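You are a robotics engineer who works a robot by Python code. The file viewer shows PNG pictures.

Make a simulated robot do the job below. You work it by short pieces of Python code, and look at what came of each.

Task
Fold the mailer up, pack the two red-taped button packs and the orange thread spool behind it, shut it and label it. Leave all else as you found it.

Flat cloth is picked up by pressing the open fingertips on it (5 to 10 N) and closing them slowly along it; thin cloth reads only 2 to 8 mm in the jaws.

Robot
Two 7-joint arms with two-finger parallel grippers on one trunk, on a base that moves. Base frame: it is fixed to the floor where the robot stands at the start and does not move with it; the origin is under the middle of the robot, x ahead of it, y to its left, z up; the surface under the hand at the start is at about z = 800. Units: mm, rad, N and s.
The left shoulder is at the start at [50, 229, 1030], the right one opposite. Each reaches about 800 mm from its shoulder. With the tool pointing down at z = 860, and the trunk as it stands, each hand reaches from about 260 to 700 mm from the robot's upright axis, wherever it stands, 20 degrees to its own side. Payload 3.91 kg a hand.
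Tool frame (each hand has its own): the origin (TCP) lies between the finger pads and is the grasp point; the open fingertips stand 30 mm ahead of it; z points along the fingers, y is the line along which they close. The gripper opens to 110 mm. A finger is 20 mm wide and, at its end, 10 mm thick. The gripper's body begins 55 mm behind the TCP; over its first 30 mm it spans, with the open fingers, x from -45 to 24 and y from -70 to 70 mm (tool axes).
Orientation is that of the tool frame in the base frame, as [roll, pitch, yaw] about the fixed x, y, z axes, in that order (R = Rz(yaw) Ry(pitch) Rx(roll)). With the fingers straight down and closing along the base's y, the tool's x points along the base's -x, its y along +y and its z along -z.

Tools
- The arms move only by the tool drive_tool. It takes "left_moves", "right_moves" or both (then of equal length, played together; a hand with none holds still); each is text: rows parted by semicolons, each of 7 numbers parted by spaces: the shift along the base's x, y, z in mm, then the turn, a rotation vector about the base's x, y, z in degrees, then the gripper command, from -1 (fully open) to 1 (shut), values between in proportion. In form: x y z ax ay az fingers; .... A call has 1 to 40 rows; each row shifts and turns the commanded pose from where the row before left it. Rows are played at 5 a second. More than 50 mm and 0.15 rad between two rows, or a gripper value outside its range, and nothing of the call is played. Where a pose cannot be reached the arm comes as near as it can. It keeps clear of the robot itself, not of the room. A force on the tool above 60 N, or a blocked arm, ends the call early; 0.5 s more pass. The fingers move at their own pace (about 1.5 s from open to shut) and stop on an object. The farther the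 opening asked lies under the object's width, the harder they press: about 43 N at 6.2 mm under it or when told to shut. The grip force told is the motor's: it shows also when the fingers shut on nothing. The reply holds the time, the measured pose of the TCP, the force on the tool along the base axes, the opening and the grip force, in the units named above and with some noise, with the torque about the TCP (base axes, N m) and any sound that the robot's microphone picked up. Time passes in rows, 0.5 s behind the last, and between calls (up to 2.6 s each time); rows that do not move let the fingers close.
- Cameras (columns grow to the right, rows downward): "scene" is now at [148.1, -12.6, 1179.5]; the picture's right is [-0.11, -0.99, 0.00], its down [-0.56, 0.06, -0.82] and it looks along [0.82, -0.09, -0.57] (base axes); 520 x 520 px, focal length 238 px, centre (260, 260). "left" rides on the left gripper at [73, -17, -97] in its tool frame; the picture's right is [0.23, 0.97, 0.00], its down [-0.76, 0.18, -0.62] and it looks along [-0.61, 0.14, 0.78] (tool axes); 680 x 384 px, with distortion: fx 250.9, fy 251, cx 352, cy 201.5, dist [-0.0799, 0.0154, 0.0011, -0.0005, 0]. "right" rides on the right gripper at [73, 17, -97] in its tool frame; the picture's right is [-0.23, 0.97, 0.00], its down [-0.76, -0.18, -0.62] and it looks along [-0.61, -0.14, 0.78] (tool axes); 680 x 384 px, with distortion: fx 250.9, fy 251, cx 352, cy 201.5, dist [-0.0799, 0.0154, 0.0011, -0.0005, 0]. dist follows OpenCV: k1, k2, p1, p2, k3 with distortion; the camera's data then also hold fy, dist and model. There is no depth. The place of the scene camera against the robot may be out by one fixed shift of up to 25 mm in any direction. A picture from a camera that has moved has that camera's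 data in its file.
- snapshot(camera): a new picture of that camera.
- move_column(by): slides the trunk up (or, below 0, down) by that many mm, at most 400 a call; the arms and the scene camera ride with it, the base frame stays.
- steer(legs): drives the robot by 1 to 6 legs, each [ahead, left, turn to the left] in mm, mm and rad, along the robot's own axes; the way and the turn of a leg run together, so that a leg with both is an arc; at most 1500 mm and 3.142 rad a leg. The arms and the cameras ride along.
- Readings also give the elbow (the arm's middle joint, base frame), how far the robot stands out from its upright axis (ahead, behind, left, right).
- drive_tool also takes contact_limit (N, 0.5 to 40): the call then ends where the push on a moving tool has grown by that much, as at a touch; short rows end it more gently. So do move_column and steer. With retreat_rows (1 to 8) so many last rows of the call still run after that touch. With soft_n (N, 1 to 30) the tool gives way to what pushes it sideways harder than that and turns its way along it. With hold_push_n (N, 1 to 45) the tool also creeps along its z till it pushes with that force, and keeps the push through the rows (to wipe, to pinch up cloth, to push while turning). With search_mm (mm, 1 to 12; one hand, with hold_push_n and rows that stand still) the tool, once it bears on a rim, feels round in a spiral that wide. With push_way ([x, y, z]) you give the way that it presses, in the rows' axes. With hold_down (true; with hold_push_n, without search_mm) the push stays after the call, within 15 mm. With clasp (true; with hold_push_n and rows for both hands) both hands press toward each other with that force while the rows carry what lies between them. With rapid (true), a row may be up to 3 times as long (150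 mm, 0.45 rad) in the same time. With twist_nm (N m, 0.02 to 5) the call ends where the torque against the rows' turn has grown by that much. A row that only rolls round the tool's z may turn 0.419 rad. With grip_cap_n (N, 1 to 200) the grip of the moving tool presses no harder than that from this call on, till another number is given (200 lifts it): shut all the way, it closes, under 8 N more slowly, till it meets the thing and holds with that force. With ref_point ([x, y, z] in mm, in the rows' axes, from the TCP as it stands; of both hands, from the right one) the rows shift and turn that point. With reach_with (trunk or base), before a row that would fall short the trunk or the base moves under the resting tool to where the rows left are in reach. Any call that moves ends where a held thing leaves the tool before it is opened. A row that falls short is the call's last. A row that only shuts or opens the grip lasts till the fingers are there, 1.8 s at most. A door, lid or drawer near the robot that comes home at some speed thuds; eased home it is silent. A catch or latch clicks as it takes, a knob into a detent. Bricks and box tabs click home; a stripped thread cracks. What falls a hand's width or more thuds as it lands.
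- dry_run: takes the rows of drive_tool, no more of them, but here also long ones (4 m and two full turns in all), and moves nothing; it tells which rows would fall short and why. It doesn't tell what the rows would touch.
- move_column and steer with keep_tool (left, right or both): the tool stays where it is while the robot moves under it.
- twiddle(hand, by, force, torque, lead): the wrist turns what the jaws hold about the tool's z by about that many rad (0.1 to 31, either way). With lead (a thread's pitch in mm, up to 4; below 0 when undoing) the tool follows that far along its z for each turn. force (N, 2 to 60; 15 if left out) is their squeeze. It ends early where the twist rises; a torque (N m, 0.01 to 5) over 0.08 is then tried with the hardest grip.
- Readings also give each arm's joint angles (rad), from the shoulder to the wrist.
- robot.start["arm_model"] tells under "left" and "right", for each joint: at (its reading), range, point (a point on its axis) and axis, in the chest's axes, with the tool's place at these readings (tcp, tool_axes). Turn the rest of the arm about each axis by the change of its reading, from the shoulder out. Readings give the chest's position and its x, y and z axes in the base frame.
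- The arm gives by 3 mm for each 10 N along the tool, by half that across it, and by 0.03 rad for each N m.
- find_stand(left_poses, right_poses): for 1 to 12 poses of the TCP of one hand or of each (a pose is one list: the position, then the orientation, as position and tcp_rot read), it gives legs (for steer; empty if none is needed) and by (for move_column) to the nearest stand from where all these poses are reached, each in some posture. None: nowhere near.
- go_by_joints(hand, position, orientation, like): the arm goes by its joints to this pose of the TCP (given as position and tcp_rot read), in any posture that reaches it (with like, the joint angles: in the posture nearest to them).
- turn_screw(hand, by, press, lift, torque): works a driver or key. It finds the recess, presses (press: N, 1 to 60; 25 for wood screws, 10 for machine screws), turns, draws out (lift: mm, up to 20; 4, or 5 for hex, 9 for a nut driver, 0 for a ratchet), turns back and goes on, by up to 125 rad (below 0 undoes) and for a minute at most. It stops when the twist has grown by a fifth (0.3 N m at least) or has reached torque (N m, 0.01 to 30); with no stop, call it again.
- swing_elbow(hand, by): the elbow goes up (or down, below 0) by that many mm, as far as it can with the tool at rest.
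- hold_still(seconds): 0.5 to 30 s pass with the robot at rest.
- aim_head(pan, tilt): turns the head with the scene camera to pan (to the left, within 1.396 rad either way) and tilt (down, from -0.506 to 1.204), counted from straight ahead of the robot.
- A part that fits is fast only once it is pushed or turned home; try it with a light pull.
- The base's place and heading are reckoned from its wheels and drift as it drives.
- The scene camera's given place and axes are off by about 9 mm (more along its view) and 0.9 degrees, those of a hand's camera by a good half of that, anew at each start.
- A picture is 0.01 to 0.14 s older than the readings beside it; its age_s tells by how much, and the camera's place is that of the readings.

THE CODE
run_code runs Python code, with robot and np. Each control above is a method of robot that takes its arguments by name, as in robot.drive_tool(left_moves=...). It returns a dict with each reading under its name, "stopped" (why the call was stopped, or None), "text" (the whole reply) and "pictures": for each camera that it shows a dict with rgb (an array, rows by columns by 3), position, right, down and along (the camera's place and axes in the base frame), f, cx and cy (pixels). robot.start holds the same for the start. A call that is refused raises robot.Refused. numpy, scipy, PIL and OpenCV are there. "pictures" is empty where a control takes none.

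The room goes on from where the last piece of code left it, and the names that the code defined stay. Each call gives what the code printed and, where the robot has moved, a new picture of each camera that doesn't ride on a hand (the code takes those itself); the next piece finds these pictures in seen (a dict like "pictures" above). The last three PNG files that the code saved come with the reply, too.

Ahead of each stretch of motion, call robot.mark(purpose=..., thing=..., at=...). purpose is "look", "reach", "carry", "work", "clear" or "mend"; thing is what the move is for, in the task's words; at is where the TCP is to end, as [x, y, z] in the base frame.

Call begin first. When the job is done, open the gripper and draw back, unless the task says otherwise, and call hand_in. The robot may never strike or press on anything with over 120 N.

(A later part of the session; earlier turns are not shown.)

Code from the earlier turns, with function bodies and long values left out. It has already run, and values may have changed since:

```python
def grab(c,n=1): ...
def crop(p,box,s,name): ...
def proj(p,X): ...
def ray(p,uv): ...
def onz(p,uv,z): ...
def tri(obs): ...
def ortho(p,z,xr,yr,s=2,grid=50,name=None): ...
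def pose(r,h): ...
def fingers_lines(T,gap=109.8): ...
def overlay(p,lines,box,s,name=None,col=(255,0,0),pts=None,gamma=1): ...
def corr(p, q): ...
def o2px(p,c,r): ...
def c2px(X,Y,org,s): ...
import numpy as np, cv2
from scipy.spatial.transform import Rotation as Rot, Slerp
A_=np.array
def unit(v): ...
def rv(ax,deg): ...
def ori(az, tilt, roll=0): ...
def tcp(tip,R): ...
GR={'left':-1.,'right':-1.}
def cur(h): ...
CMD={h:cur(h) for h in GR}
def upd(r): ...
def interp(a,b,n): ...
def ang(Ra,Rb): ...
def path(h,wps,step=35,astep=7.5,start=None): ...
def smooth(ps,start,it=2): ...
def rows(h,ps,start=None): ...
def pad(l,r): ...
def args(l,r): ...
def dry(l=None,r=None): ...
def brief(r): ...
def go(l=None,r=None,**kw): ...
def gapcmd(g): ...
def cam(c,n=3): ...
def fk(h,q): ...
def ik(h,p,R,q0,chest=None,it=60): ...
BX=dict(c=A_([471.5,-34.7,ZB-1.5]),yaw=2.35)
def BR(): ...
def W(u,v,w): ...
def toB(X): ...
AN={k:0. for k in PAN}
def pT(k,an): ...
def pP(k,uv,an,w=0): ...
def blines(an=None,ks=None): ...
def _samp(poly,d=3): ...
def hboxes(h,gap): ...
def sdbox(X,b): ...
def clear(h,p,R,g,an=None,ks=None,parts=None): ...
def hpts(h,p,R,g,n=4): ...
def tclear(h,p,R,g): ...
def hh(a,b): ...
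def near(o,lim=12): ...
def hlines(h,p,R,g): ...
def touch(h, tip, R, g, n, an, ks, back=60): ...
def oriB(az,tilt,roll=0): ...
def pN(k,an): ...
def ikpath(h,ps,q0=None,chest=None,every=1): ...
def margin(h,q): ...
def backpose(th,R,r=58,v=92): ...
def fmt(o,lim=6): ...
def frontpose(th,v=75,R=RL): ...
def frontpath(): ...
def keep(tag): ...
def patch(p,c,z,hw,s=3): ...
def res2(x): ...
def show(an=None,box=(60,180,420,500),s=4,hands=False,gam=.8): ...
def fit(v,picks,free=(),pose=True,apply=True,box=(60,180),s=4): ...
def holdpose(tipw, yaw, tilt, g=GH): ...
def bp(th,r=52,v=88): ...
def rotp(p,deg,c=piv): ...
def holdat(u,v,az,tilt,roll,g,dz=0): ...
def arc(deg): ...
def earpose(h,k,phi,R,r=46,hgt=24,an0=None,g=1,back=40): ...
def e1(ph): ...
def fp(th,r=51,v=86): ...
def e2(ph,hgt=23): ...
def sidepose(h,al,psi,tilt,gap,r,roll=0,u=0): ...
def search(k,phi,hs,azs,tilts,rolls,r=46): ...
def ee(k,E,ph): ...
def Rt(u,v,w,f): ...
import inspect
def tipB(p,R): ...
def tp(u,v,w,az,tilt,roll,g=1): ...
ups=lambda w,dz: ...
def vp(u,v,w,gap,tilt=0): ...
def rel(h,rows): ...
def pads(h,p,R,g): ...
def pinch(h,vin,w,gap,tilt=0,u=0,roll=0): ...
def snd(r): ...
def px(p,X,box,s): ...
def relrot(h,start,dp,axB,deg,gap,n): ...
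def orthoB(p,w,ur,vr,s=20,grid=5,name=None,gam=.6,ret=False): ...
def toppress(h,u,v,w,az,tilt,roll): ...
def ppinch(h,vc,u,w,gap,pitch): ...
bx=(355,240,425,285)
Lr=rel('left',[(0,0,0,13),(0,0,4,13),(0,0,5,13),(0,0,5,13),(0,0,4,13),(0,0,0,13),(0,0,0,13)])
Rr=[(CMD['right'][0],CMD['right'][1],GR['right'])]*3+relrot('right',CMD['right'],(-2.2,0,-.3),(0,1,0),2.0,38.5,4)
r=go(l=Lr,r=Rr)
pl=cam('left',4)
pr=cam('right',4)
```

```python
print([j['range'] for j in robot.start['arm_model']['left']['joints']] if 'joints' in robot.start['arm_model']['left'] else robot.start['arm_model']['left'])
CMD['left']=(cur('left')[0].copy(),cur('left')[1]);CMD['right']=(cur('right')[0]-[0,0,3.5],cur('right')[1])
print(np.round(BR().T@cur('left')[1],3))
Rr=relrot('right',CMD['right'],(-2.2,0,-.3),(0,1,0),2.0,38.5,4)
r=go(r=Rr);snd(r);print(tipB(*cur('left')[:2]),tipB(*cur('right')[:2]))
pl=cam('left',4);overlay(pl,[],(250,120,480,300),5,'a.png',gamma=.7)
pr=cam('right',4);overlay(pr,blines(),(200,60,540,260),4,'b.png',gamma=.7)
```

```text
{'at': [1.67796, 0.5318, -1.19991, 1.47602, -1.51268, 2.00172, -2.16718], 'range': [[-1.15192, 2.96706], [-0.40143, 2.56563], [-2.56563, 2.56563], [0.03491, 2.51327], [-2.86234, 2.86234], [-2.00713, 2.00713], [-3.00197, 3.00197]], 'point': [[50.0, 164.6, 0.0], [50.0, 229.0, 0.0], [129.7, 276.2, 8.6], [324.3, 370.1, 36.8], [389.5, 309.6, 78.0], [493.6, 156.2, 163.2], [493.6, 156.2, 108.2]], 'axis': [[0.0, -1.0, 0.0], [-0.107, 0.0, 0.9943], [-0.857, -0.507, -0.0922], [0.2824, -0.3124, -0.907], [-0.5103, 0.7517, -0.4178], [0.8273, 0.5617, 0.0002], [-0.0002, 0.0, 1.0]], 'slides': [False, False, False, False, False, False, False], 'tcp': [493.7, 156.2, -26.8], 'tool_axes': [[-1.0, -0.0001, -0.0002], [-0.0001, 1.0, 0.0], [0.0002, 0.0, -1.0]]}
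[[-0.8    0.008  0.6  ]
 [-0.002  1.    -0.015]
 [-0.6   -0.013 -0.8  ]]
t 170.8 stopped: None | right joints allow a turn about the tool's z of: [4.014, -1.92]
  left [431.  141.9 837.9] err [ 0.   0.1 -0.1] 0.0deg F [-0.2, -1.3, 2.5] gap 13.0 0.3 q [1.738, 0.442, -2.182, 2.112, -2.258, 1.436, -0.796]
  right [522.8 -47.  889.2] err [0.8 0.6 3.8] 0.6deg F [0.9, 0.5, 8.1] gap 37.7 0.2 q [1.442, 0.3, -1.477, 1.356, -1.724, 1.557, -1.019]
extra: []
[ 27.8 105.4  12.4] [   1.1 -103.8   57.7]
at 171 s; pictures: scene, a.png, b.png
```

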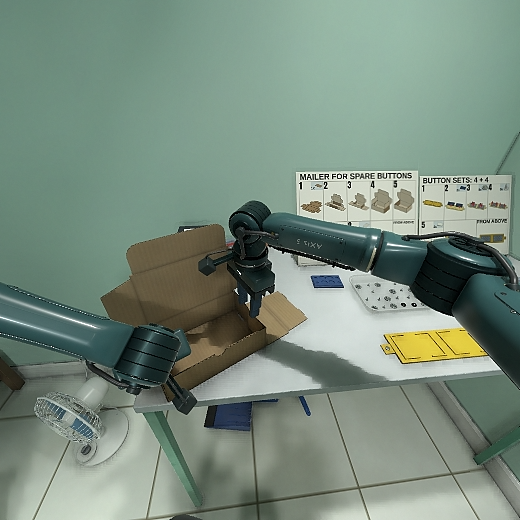

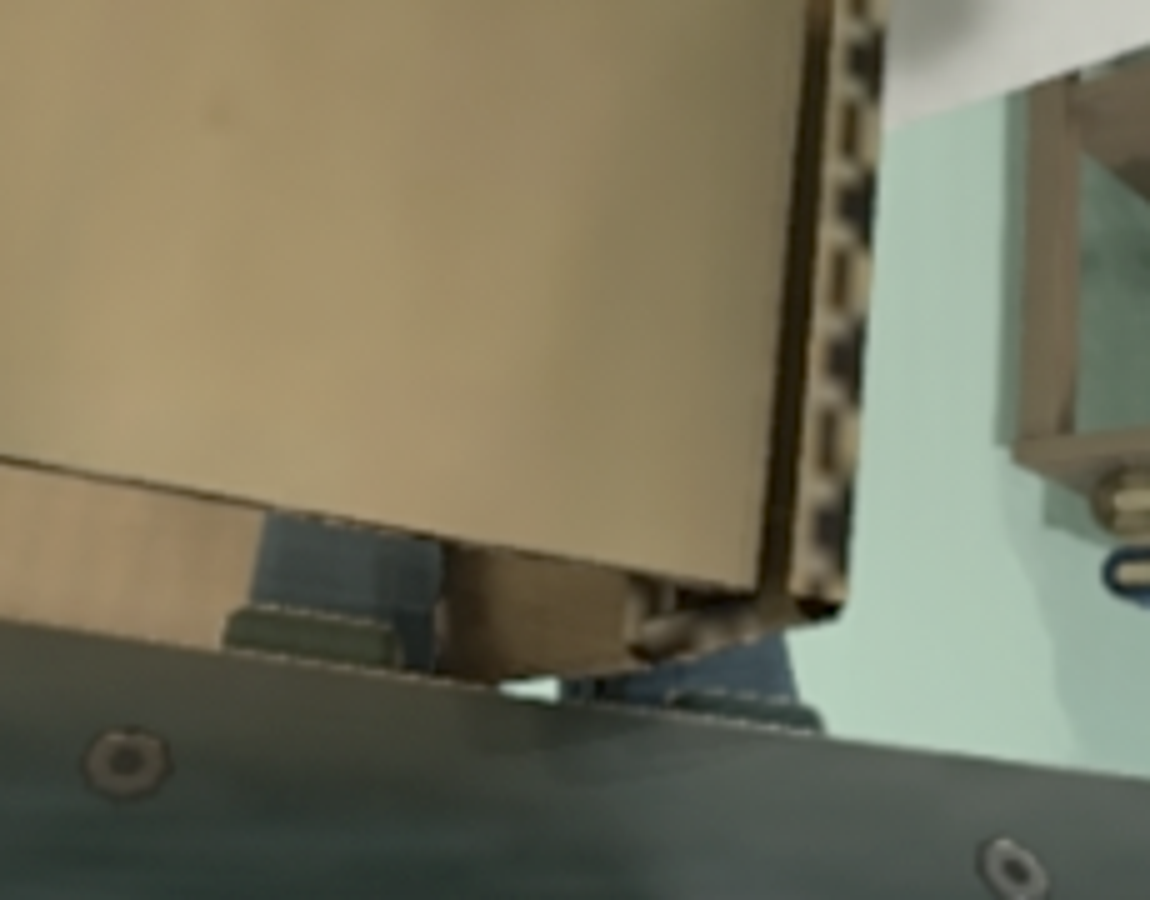

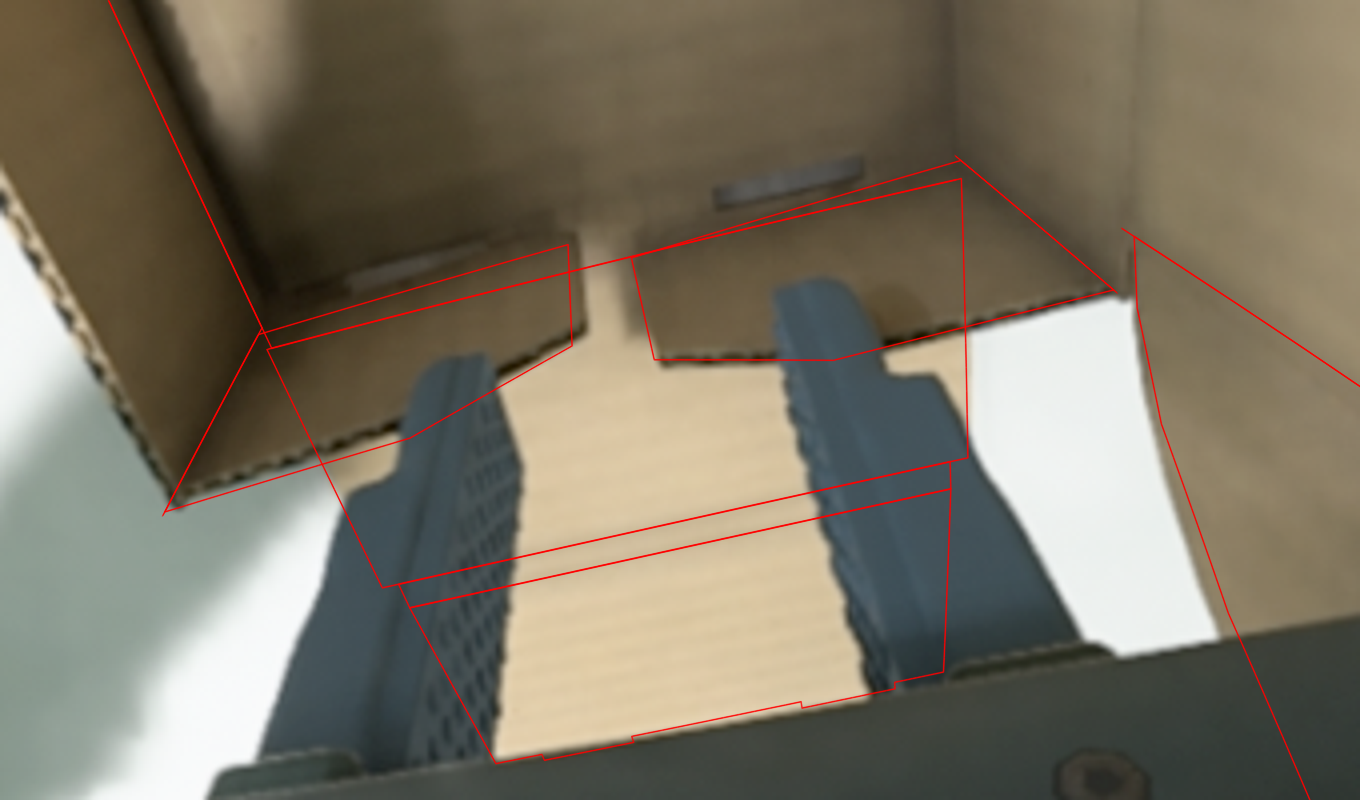

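```python
def wr(r,h='left'):
    F=BR().T@A_(r[h+'_ft_force']);T=BR().T@A_(r[h+'_ft_torque']);p=toB(cur(h)[0])
    print(h,'F box',F.round(1),'T box',T.round(2),'TCP',p.round(1),'contact u,v ~',np.round([p[0]-T[1]/F[2]*1e3,p[1]+T[0]/F[2]*1e3],1) if abs(F[2])>5 else None)
Lr=[ppinch('left',vc,30,w,g,pt) for vc,w,g,pt in [(105.3,17,13,39),(105.3,21,13,42),(105.6,22,13,42),(106,22,9.6,42),(106,21,9.6,42),(106,18,9.6,42),(106,15,9.6,42),(106,12,9.6,42),(106,9,9.6,42),(106,7,9.6,42),(106,7,9.6,42)]]
Rr=rel('right',[(-1,0,0,None),(-.8,0,-.3,None)]+[(0,0,0,None)]*9)
robot.mark(purpose='work',thing='top of the left inner wall, pressed down with the palm edge',at=[float(x) for x in ppinch('left',106,30,15,10,40)[0]])
r=go(l=Lr,r=Rr,grip_cap_n=12);snd(r);print(tipB(*cur('left')[:2]),tipB(*cur('right')[:2]));wr(r)
pl=cam('left',4);overlay(pl,[],(250,120,480,300),5,'a.png',gamma=.7)
```

```text
t 173.6 stopped: None | left joints allow a turn about the tool's z of: [2.443, -4.189] / right joints allow a turn about the tool's z of: [4.014, -1.92]
  left [432.8 141.4 836.7] err [ 1.7 -0.7  5.9] 2.0deg F [3.3, 13.1, 54.9] gap 9.7 22.7 q [1.721, 0.41, -2.196, 2.101, -2.304, 1.48, -0.757]
  right [520.  -46.9 889. ] err [-0.4  1.5  3.9] 0.3deg F [4.6, 2.0, 7.4] gap 37.7 0.1 q [1.44, 0.302, -1.48, 1.358, -1.723, 1.56, -1.019]
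extra: []
[ 30.4 104.3  12.3] [  -1.5 -102.5   57.5]
left F box [ 9.2  9.9 54.9] T box [ 0.14  2.41 -0.32] TCP [ 11.1 104.6  35.2] contact u,v ~ [-32.7 107.2]
at 174 s; pictures: scene, a.png
```

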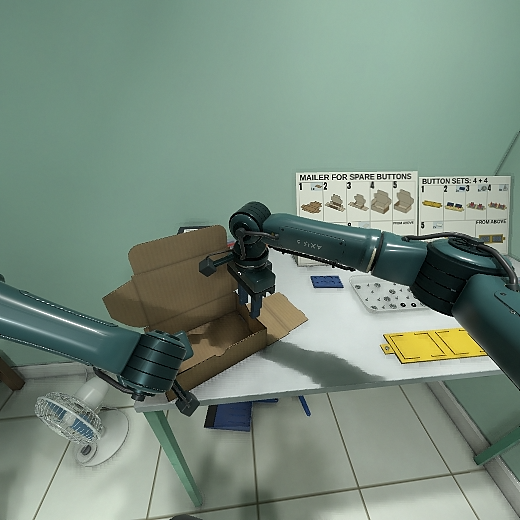

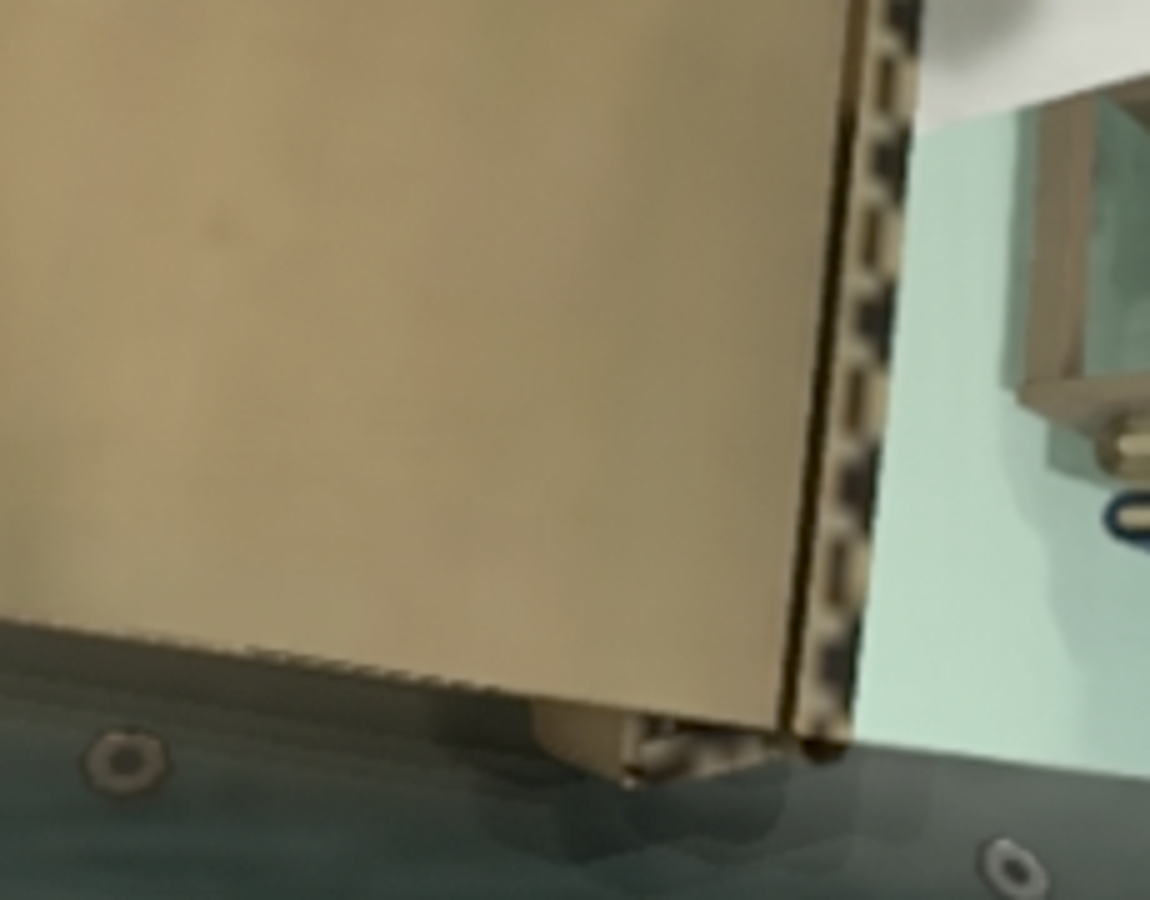

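```python
LOG=[]
_Rfix=Rot.from_rotvec(BR()[:,1]*np.radians(-2.6)).as_matrix()
CMD['left']=(CMD['left'][0]+A_([.1,.7,-15.1]),_Rfix@CMD['left'][1])
print(CMD['left'][0],tipB(*CMD['left']))
st=CMD['left']
Lr=[(st[0]+[0,0,dz],Rot.from_rotvec(BR()[:,1]*np.radians(a)).as_matrix()@st[1],gapcmd(g)) for dz,a,g in [(2,.5,6),(3,1,6),(3.5,1,6),(3.5,1,6),(3.6,1,11),(3.7,1,11),(3.8,1,11),(3.9,1,11)]]
r=go(l=Lr,grip_cap_n=22);snd(r);LOG.append(r['text']);print(tipB(*cur('left')[:2]));wr(r)
pl=cam('left',4);overlay(pl,[],(250,120,480,300),5,'a.png',gamma=.7)
```

```text
[431.184 142.762 815.694] [ 31.4 106.6  -7.2]
t 175.3 stopped: None | left joints allow a turn about the tool's z of: [2.443, -4.363] / heard: click, click
  left [432.4 140.3 835.1] err [ 1.2 -2.5 15.5] 5.1deg F [2.1, 6.3, 38.2] gap 11.0 0.1 q [1.723, 0.419, -2.19, 2.1, -2.285, 1.461, -0.773]
  right [520. -47. 889.] err [-0.4  1.4  3.9] 0.4deg F [2.4, 1.2, 8.3] gap 37.7 0.0 q [1.442, 0.302, -1.48, 1.358, -1.721, 1.562, -1.018]
extra: ['heard: click, click']
[ 28.9 103.5  10.1]
left F box [ 4.9  4.5 38.2] T box [-0.08  2.22 -0.26] TCP [ 10.2 103.8  33.6] contact u,v ~ [-47.8 101.9]
at 175 s; pictures: scene, a.png
```

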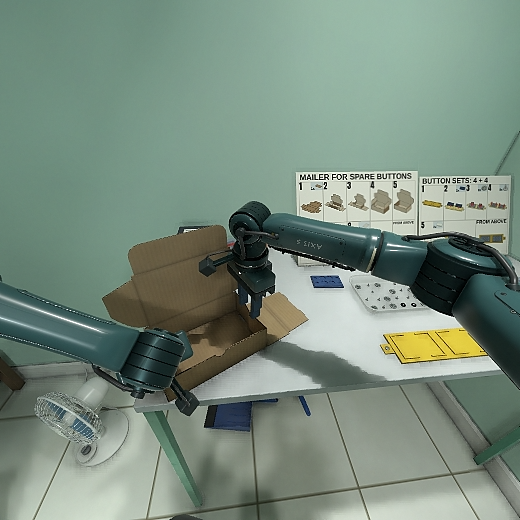

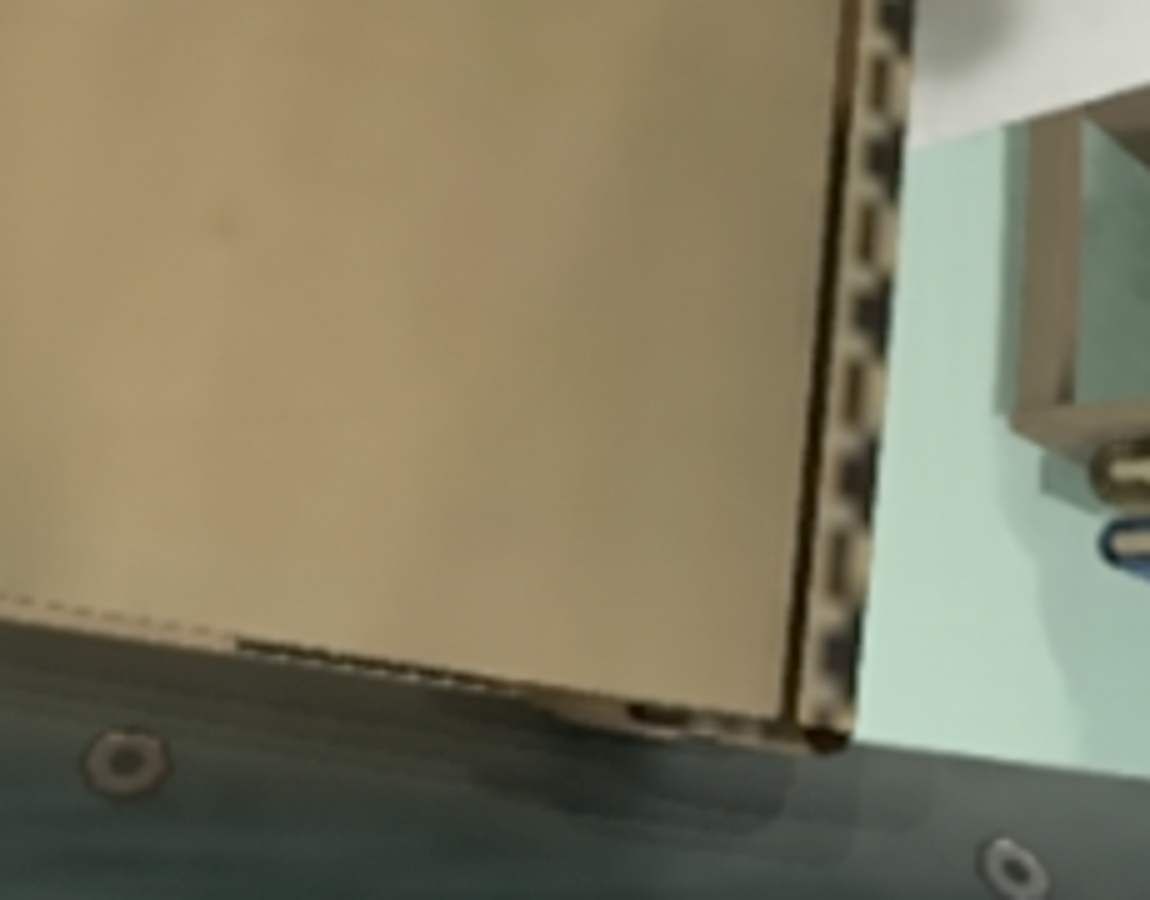

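```python
AN.update(topL=90,inL=90,front=88.5,back=89)
ps=cam('scene',4)
print(ps['position'])
ortho(ps,802,(330,980),(-900,250),1.1,50,'a.png')
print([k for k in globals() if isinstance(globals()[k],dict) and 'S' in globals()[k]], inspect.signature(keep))
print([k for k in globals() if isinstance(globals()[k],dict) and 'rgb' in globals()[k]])
```

```text
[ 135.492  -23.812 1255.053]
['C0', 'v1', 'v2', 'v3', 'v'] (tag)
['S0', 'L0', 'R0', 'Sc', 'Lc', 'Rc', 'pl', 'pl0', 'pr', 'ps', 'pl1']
at 175 s; pictures: a.png
```

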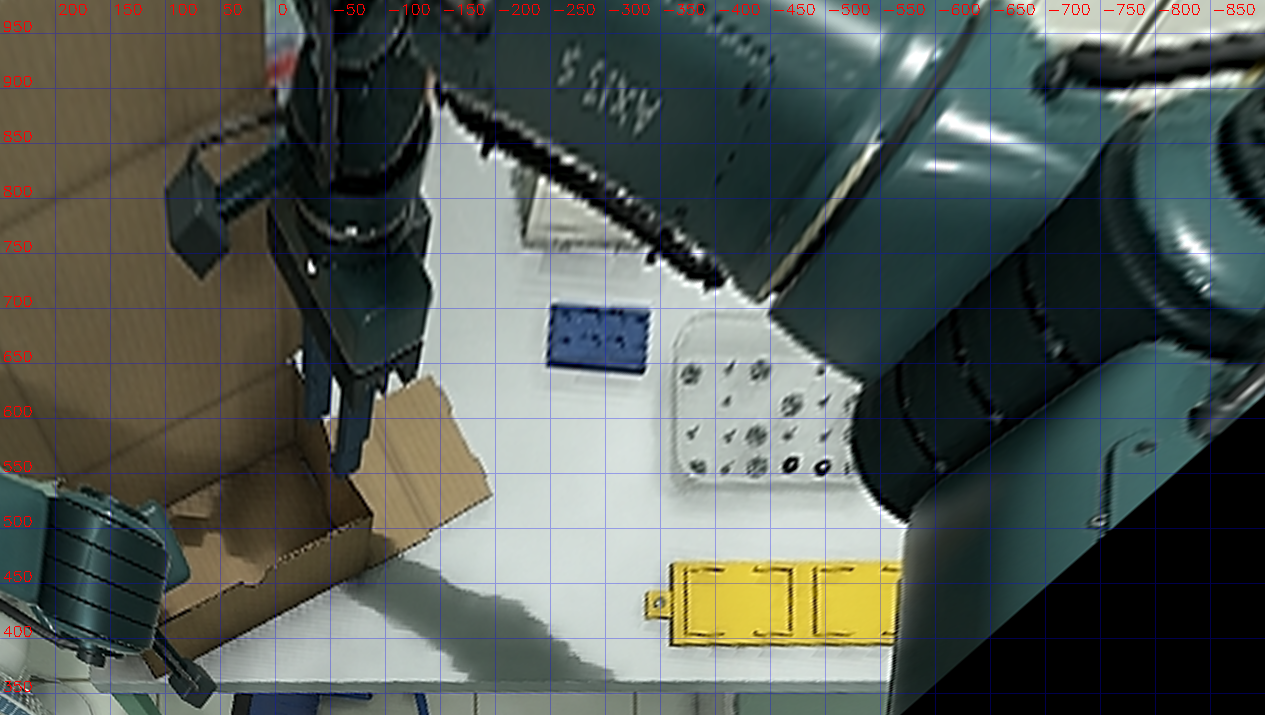

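```python
pm,Rm=cur('left')[:2]
Lr=path('left',[(pm+[0,0,2.5],Rm,gapcmd(11),4.5)],astep=1.3)
R0_=cur('right')[1]
Rr=path('right',[(cur('right')[0]+[0,0,12],R0_,gapcmd(38),8),(tcp(W(-6,-118,92),oriB(90,6,-90)),oriB(90,6,-90),1,20),(tcp(W(-25,-175,104),oriB(85,18,-95)),oriB(85,18,-95),1,30)])
print(len(Lr),len(Rr))
for p,R,g in Rr: print(tipB(p,R),fmt(clear('right',p,R,gapcmd(38)),8))
n=max(len(Lr),len(Rr));Lr+=[Lr[-1]]*(n-len(Lr));Rr+=[Rr[-1]]*(n-len(Rr))
Rr=[(p,R,gapcmd(38) if i<3 else 1) for i,(p,R,g) in enumerate(Rr)]
robot.mark(purpose='clear',thing='right ears of the mailer',at=[float(x) for x in Rr[-1][0]])
r=go(l=Lr,r=Rr);snd(r);wr(r)
v=show()
```

```text
5 8
[  -1.8 -103.4   58.9] {'feR': (-3.0, 'tip-'), 'beR': (-0.3, 'tip+')}
[  -1.6 -103.    64.2] {'feR': (0.8, 'tip-'), 'beR': (4.2, 'tip+')}
[  -1.5 -102.6   69.5] {'feR': (6.0, 'tip-')}
[  -3.7 -110.3   80.7] {}
[  -6. -118.   92.] {}
[ -12.4 -137.    95.9] {}
[ -18.7 -156.    99.9] {}
[ -25. -175.  104.] {}
t 178.1 stopped: None | left joints allow a turn about the tool's z of: [2.443, -4.538] / right joints allow a turn about the tool's z of: [4.189, -1.745]
  left [431.5 139.9 839.1] err [-0.9 -0.4  1.5] 2.3deg F [-0.1, 0.0, 0.2] gap 11.0 0.0 q [1.737, 0.435, -2.171, 2.103, -2.239, 1.442, -0.805]
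  right [ 539.  -129.2  933.5] err [ 0.1  0.5 -0.5] 0.2deg F [0.4, -0.4, -0.4] gap 0.1 0.1 q [1.422, 0.513, -1.302, 1.265, -1.456, 1.62, -1.234]
extra: []
left F box [-0.1  0.   0.2] T box [-0.04 -0.01  0.  ] TCP [  9.3 103.9  37.6] contact u,v ~ None
at 178 s; pictures: scene, a.png, b.png, c.png
```

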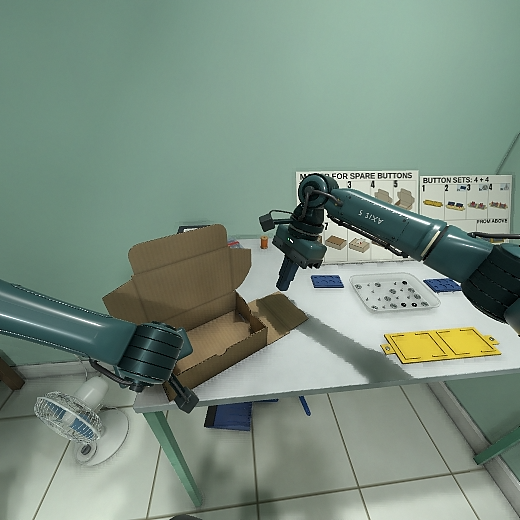

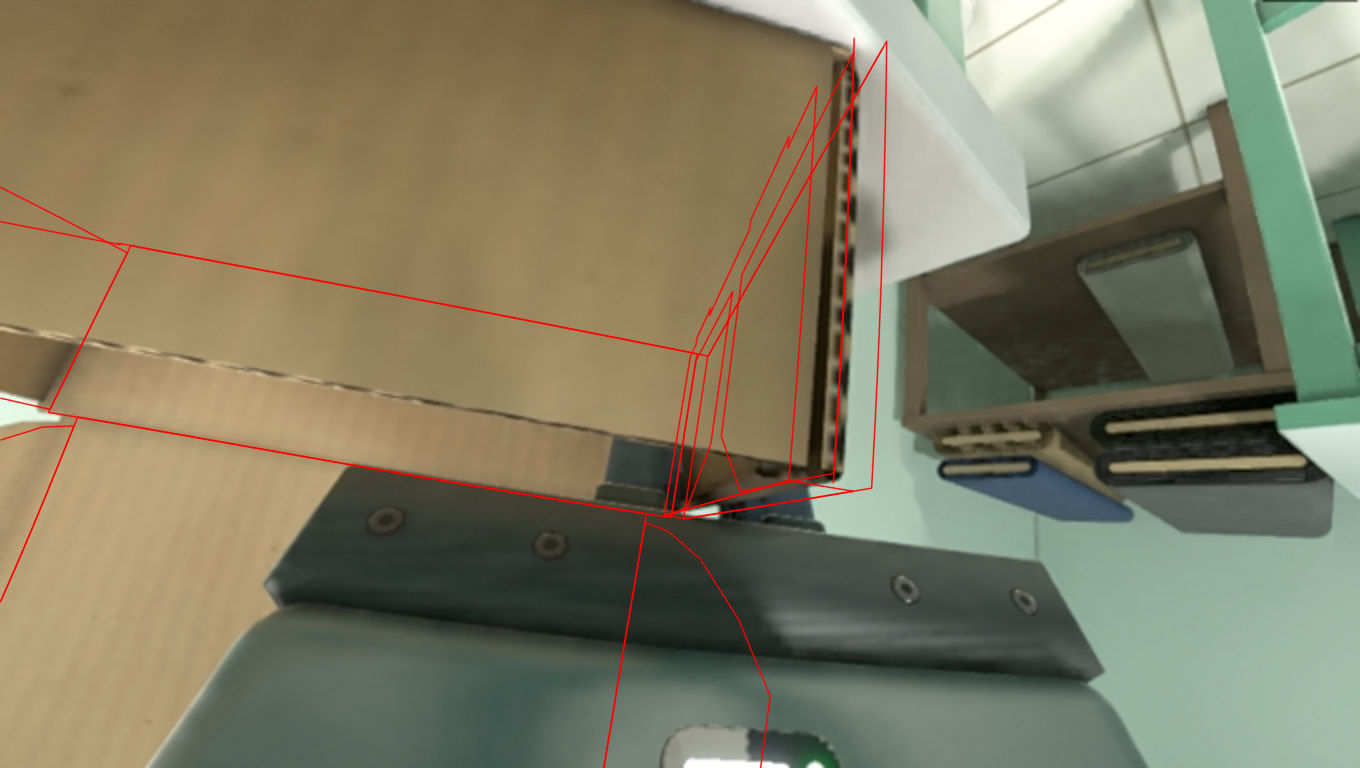

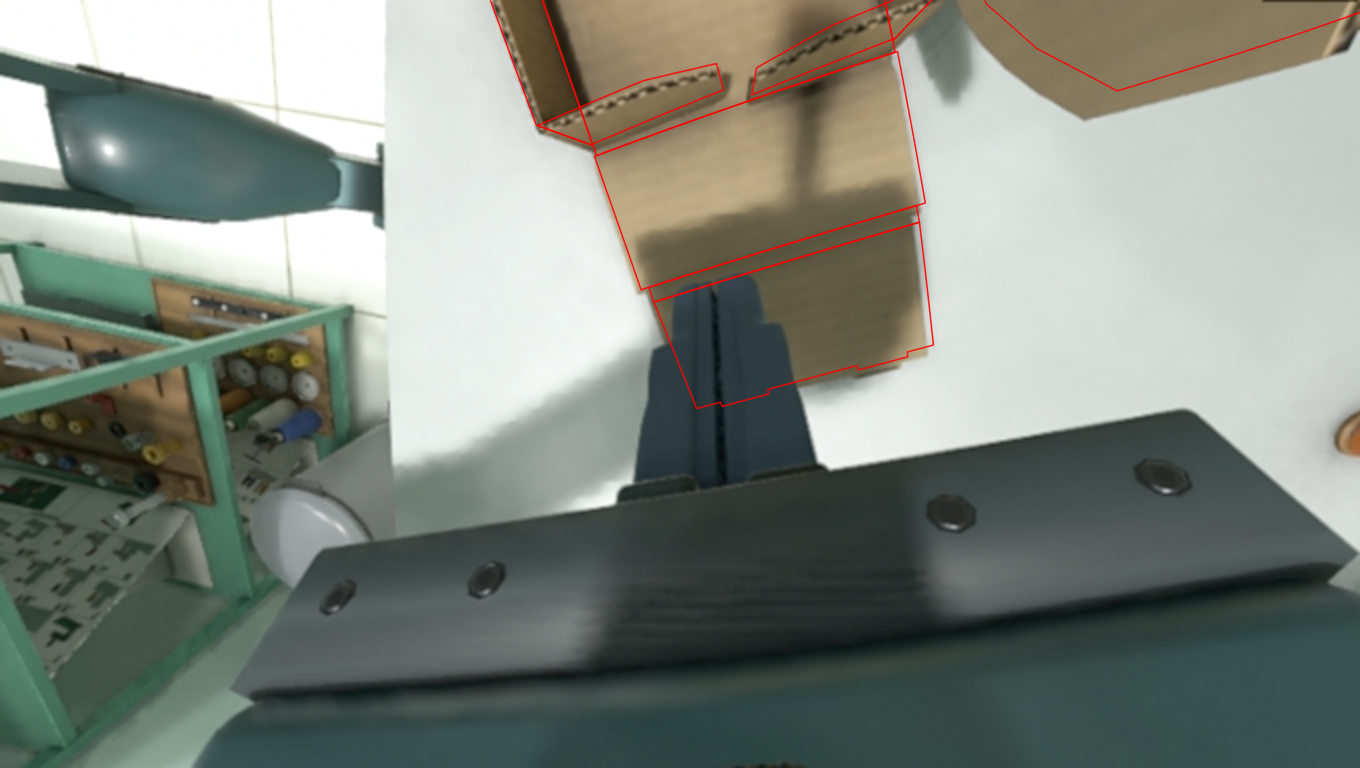

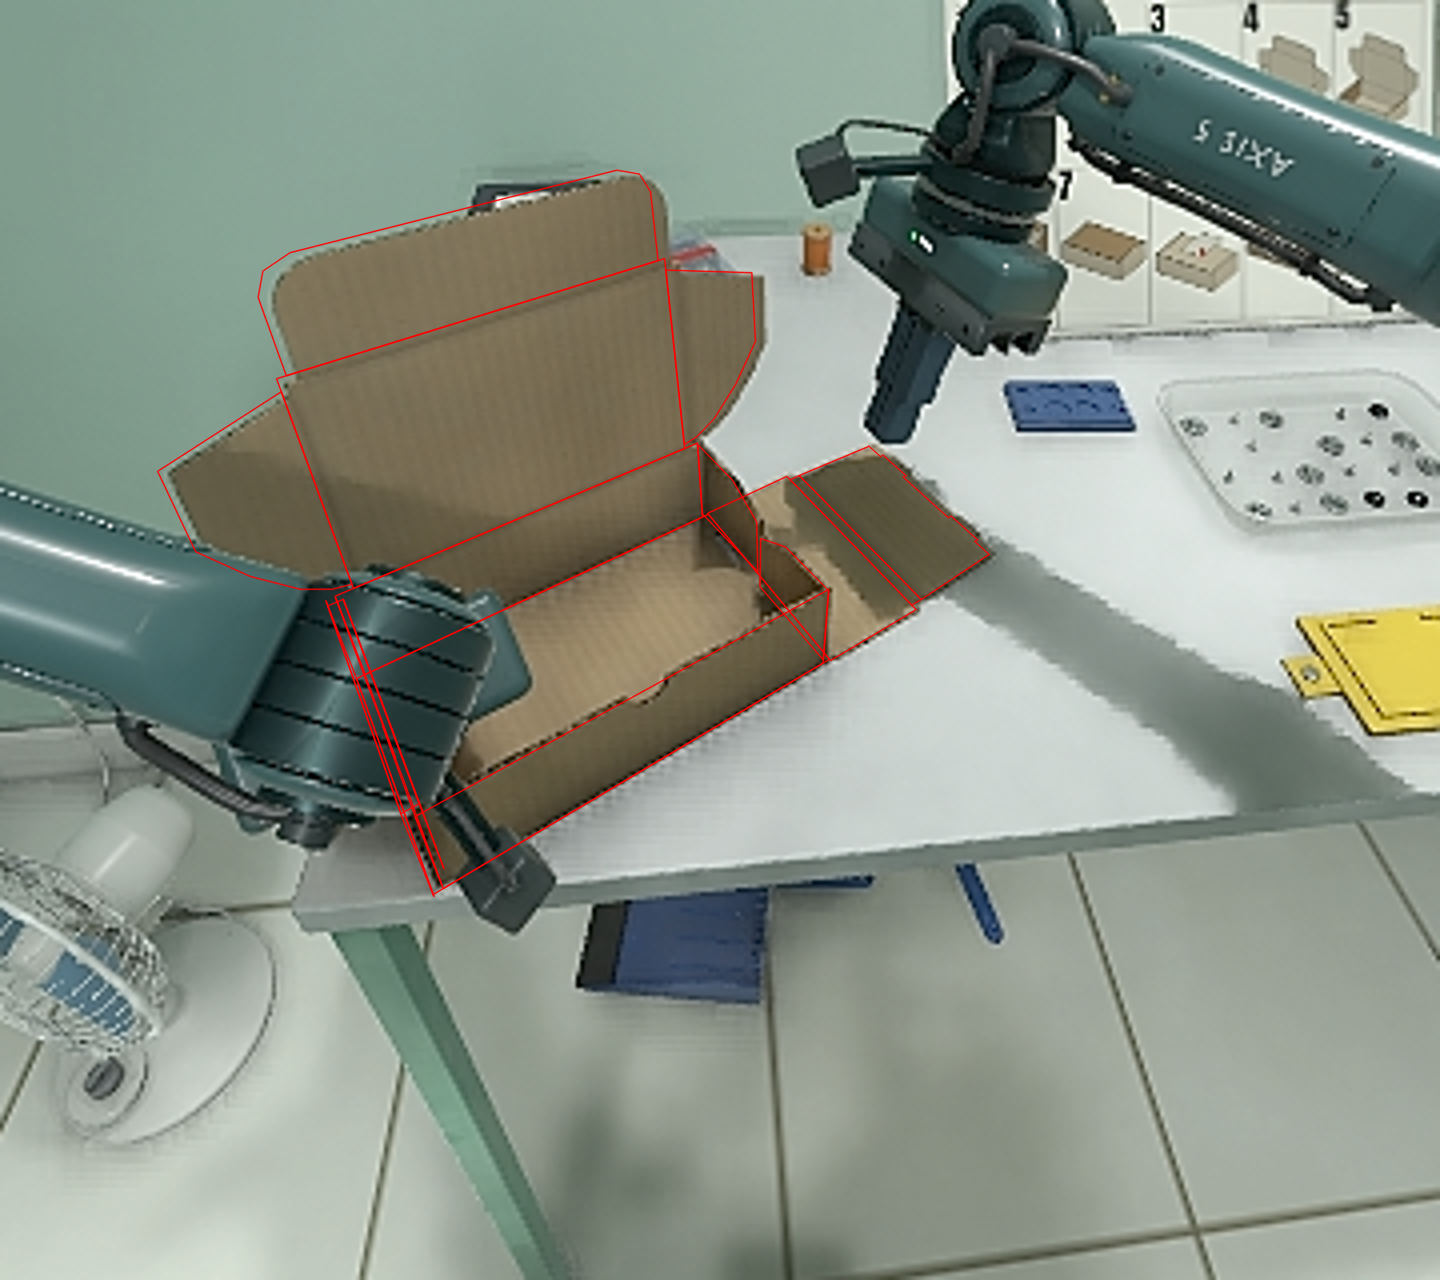

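```python
CMD['left']=(cur('left')[0]-[0,0,1],cur('left')[1])
Rl=BR().T@cur('left')[1];print(Rl.round(3));tb=toB(cur('left')[0]+cur('left')[1][:,2]*30);pit=np.degrees(np.arctan2(Rl[0,2],-Rl[2,2]));print(tb,pit)
BX0=dict(BX)
def withbox(c,yaw,f):
    old=dict(BX);BX.update(c=A_(c,float),yaw=yaw)
    try: return f()
    finally: BX.update(old)
c0=W(0,tb[1]-106,0);GRIPL=(106,tb[0],tb[2],0,pit)
c1=A_([510,-55,801.5+40])
def lgrip(c,yaw): return withbox(c,yaw,lambda:ppinch('left',*GRIPL))
Lr=[lgrip(c0,BX['yaw'])]*3+[lgrip(c0+[0,0,dz],BX['yaw']) for dz in (2,8)]
for f in np.linspace(0,1,11)[1:]:
    s=f*f*(3-2*f);c=c0+(c1-c0)*s;c[2]=c0[2]+8+32*min(1,f*1.6)
    Lr.append(lgrip(c,BX['yaw']*(1-s)))
SPR=[(0,0,56,0,48,82),(15,0,53,0,45,74),(30,0,49,0,43,63),(45,0,44,0,43,52),(60,0,38,0,43,40),(75,0,33,0,43,28),(90,0,27,0,43,17),(94,25,22,20,43,8),(94,50,17,48,43,0),(92,75,12,60,43,0)]
def chk():
    for a in SPR:
        (p,R,g),an=sidepose('right',*a);print(a,np.round(p),tipB(p,R),fmt(clear('right',p,R,g,an),8),round(tclear('right',p,R,g)),hh(Lr[-1],(p,R,g)))
    return [sidepose('right',*a)[0] for a in SPR]
PR=withbox(c1,0,chk)
wait=(PR[0][0]+[0,-52,-6],PR[0][1],1);print('wait',wait[0],tclear('right',*wait))
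mid=(tcp(A_([535,-270,890]),ori(100,40,-80)),ori(100,40,-80),1)
Rr=path('right',[(*mid,30),(wait[0]+[0,-8,25],wait[1],1,25),(*wait,14)]);print(len(Lr),len(Rr))
dry(l=Lr);dry(r=Rr+path('right',PR,start=wait))
```

```text
[[-0.806  0.003  0.592]
 [-0.002  1.    -0.007]
 [-0.592 -0.007 -0.806]]
[ 27.001 103.687  13.413] 36.2690708076805
(0, 0, 56, 0, 48, 82) [ 510. -308.  836.] [   0.  -227.7  -22. ] {'inR': (-0.5, 'tip+')} 10 279.3
(15, 0, 53, 0, 45, 74) [ 510. -305.  869.] [   0.  -226.1    9.9] {'inR': (0.1, 'tip+')} 42 269.4
(30, 0, 49, 0, 43, 63) [ 510. -294.  902.] [   0.  -216.6   40.8] {'inR': (0.0, 'tip+')} 72 253.2
(45, 0, 44, 0, 43, 52) [ 510. -277.  932.] [   0.  -200.8   68.7] {'inR': (0.1, 'tip+')} 100 233.3
(60, 0, 38, 0, 43, 40) [ 510. -253.  955.] [   0.  -179.5   90.2] {'inR': (0.1, 'tip+')} 123 210.4
(75, 0, 33, 0, 43, 28) [ 510. -224.  972.] [   0.  -152.5  105.5] {'inR': (0.1, 'tip+')} 140 183.2
(90, 0, 27, 0, 43, 17) [ 510. -191.  981.] [   0.  -122.3  113. ] {'inR': (0.1, 'tip+')} 149 153.3
(94, 25, 22, 20, 43, 8) [ 508. -167.  973.] [  -2.1 -100.5  103.9] {'inR': (0.1, 'tip+')} 138 122.9
(94, 50, 17, 48, 43, 0) [ 510. -160.  958.] [  0.  -96.3  87.9] {'inR': (0.0, 'tip+')} 119 105.8
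(92, 75, 12, 60, 43, 0) [ 510. -157.  943.] [  0.  -95.5  72.2] {'inR': (0.0, 'tip+')} 105 95.6
wait [ 510.    -359.571  830.276] 4.1
15 13
every row is in reach
every row is in reach
at 178 s; pictures: scene
```

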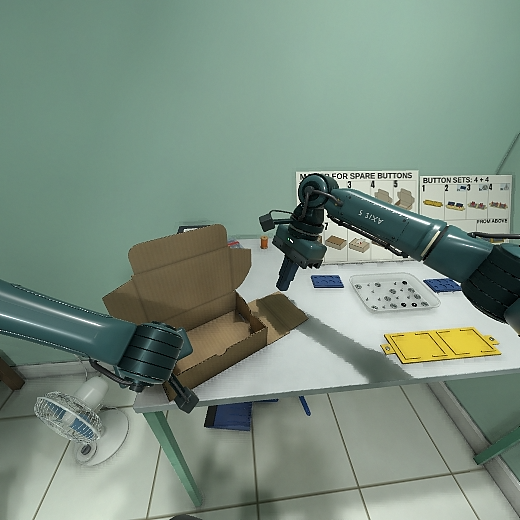

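```python
c1=A_([510,-55,801.5+55]);BP=[(c0,BX['yaw'])]*3+[(c0+[0,0,dz],BX['yaw']) for dz in (2,9)]
for f in np.linspace(0,1,11)[1:]:
    s=f*f*(3-2*f);c=c0+(c1-c0)*s;c[2]=c0[2]+9+46*min(1,f*1.4);BP.append((c,BX['yaw']*(1-s)))
Lr=[lgrip(*b) for b in BP]
PR=withbox(c1,0,lambda:[sidepose('right',*a)[0] for a in SPR])
wait=(PR[0][0]+[0,-45,-5],PR[0][1],1)
mid=(tcp(A_([530,-285,895]),ori(100,42,-80)),ori(100,42,-80),1)
Rr=path('right',[(*mid,30),(wait[0]+[0,-10,22],wait[1],1,22),(*wait,12)]);Rr+=[Rr[-1]]*(len(Lr)-len(Rr));print(len(Lr),len(Rr))
cl=[withbox(*b,lambda:fmt(clear('right',*x),15)) for b,x in zip(BP,Rr)];print(cl,tclear('right',*wait))
if not any(cl):
    robot.mark(purpose='carry',thing='mailer, lifted by its left wall so that the right flap is free',at=[float(x) for x in Lr[-1][0]])
    r=go(l=Lr,r=Rr,grip_cap_n=32);snd(r);wr(r)
    BX.update(c=c1.copy(),yaw=0.)
    v=show()
```

```text
15 15
[{}, {}, {}, {}, {}, {}, {}, {}, {}, {}, {}, {}, {}, {}, {}] 20.1
t 182.2 stopped: None | left joints allow a turn about the tool's z of: [1.92, -5.236] / right joints allow a turn about the tool's z of: [5.061, -1.047]
  left [521.   50.5 892.9] err [ 1.7 -0.5 -1.2] 0.1deg F [-1.0, 1.0, -0.7] gap 9.0 29.0 q [1.819, 0.337, -2.065, 1.824, -2.136, 1.112, -1.422]
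  right [ 512.2 -354.9  847. ] err [ 2.2 -2.3  0.7] 0.3deg F [0.0, 0.3, 1.3] gap 0.1 0.0 q [0.962, 0.929, -0.986, 0.92, -0.923, 1.562, -1.885]
extra: []
left F box [-0.4  1.4 -0.7] T box [ 0.05 -0.06  0.03] TCP [ 44.9 -17.5  91.4] contact u,v ~ None
at 182 s; pictures: scene, a.png, b.png, c.png
```

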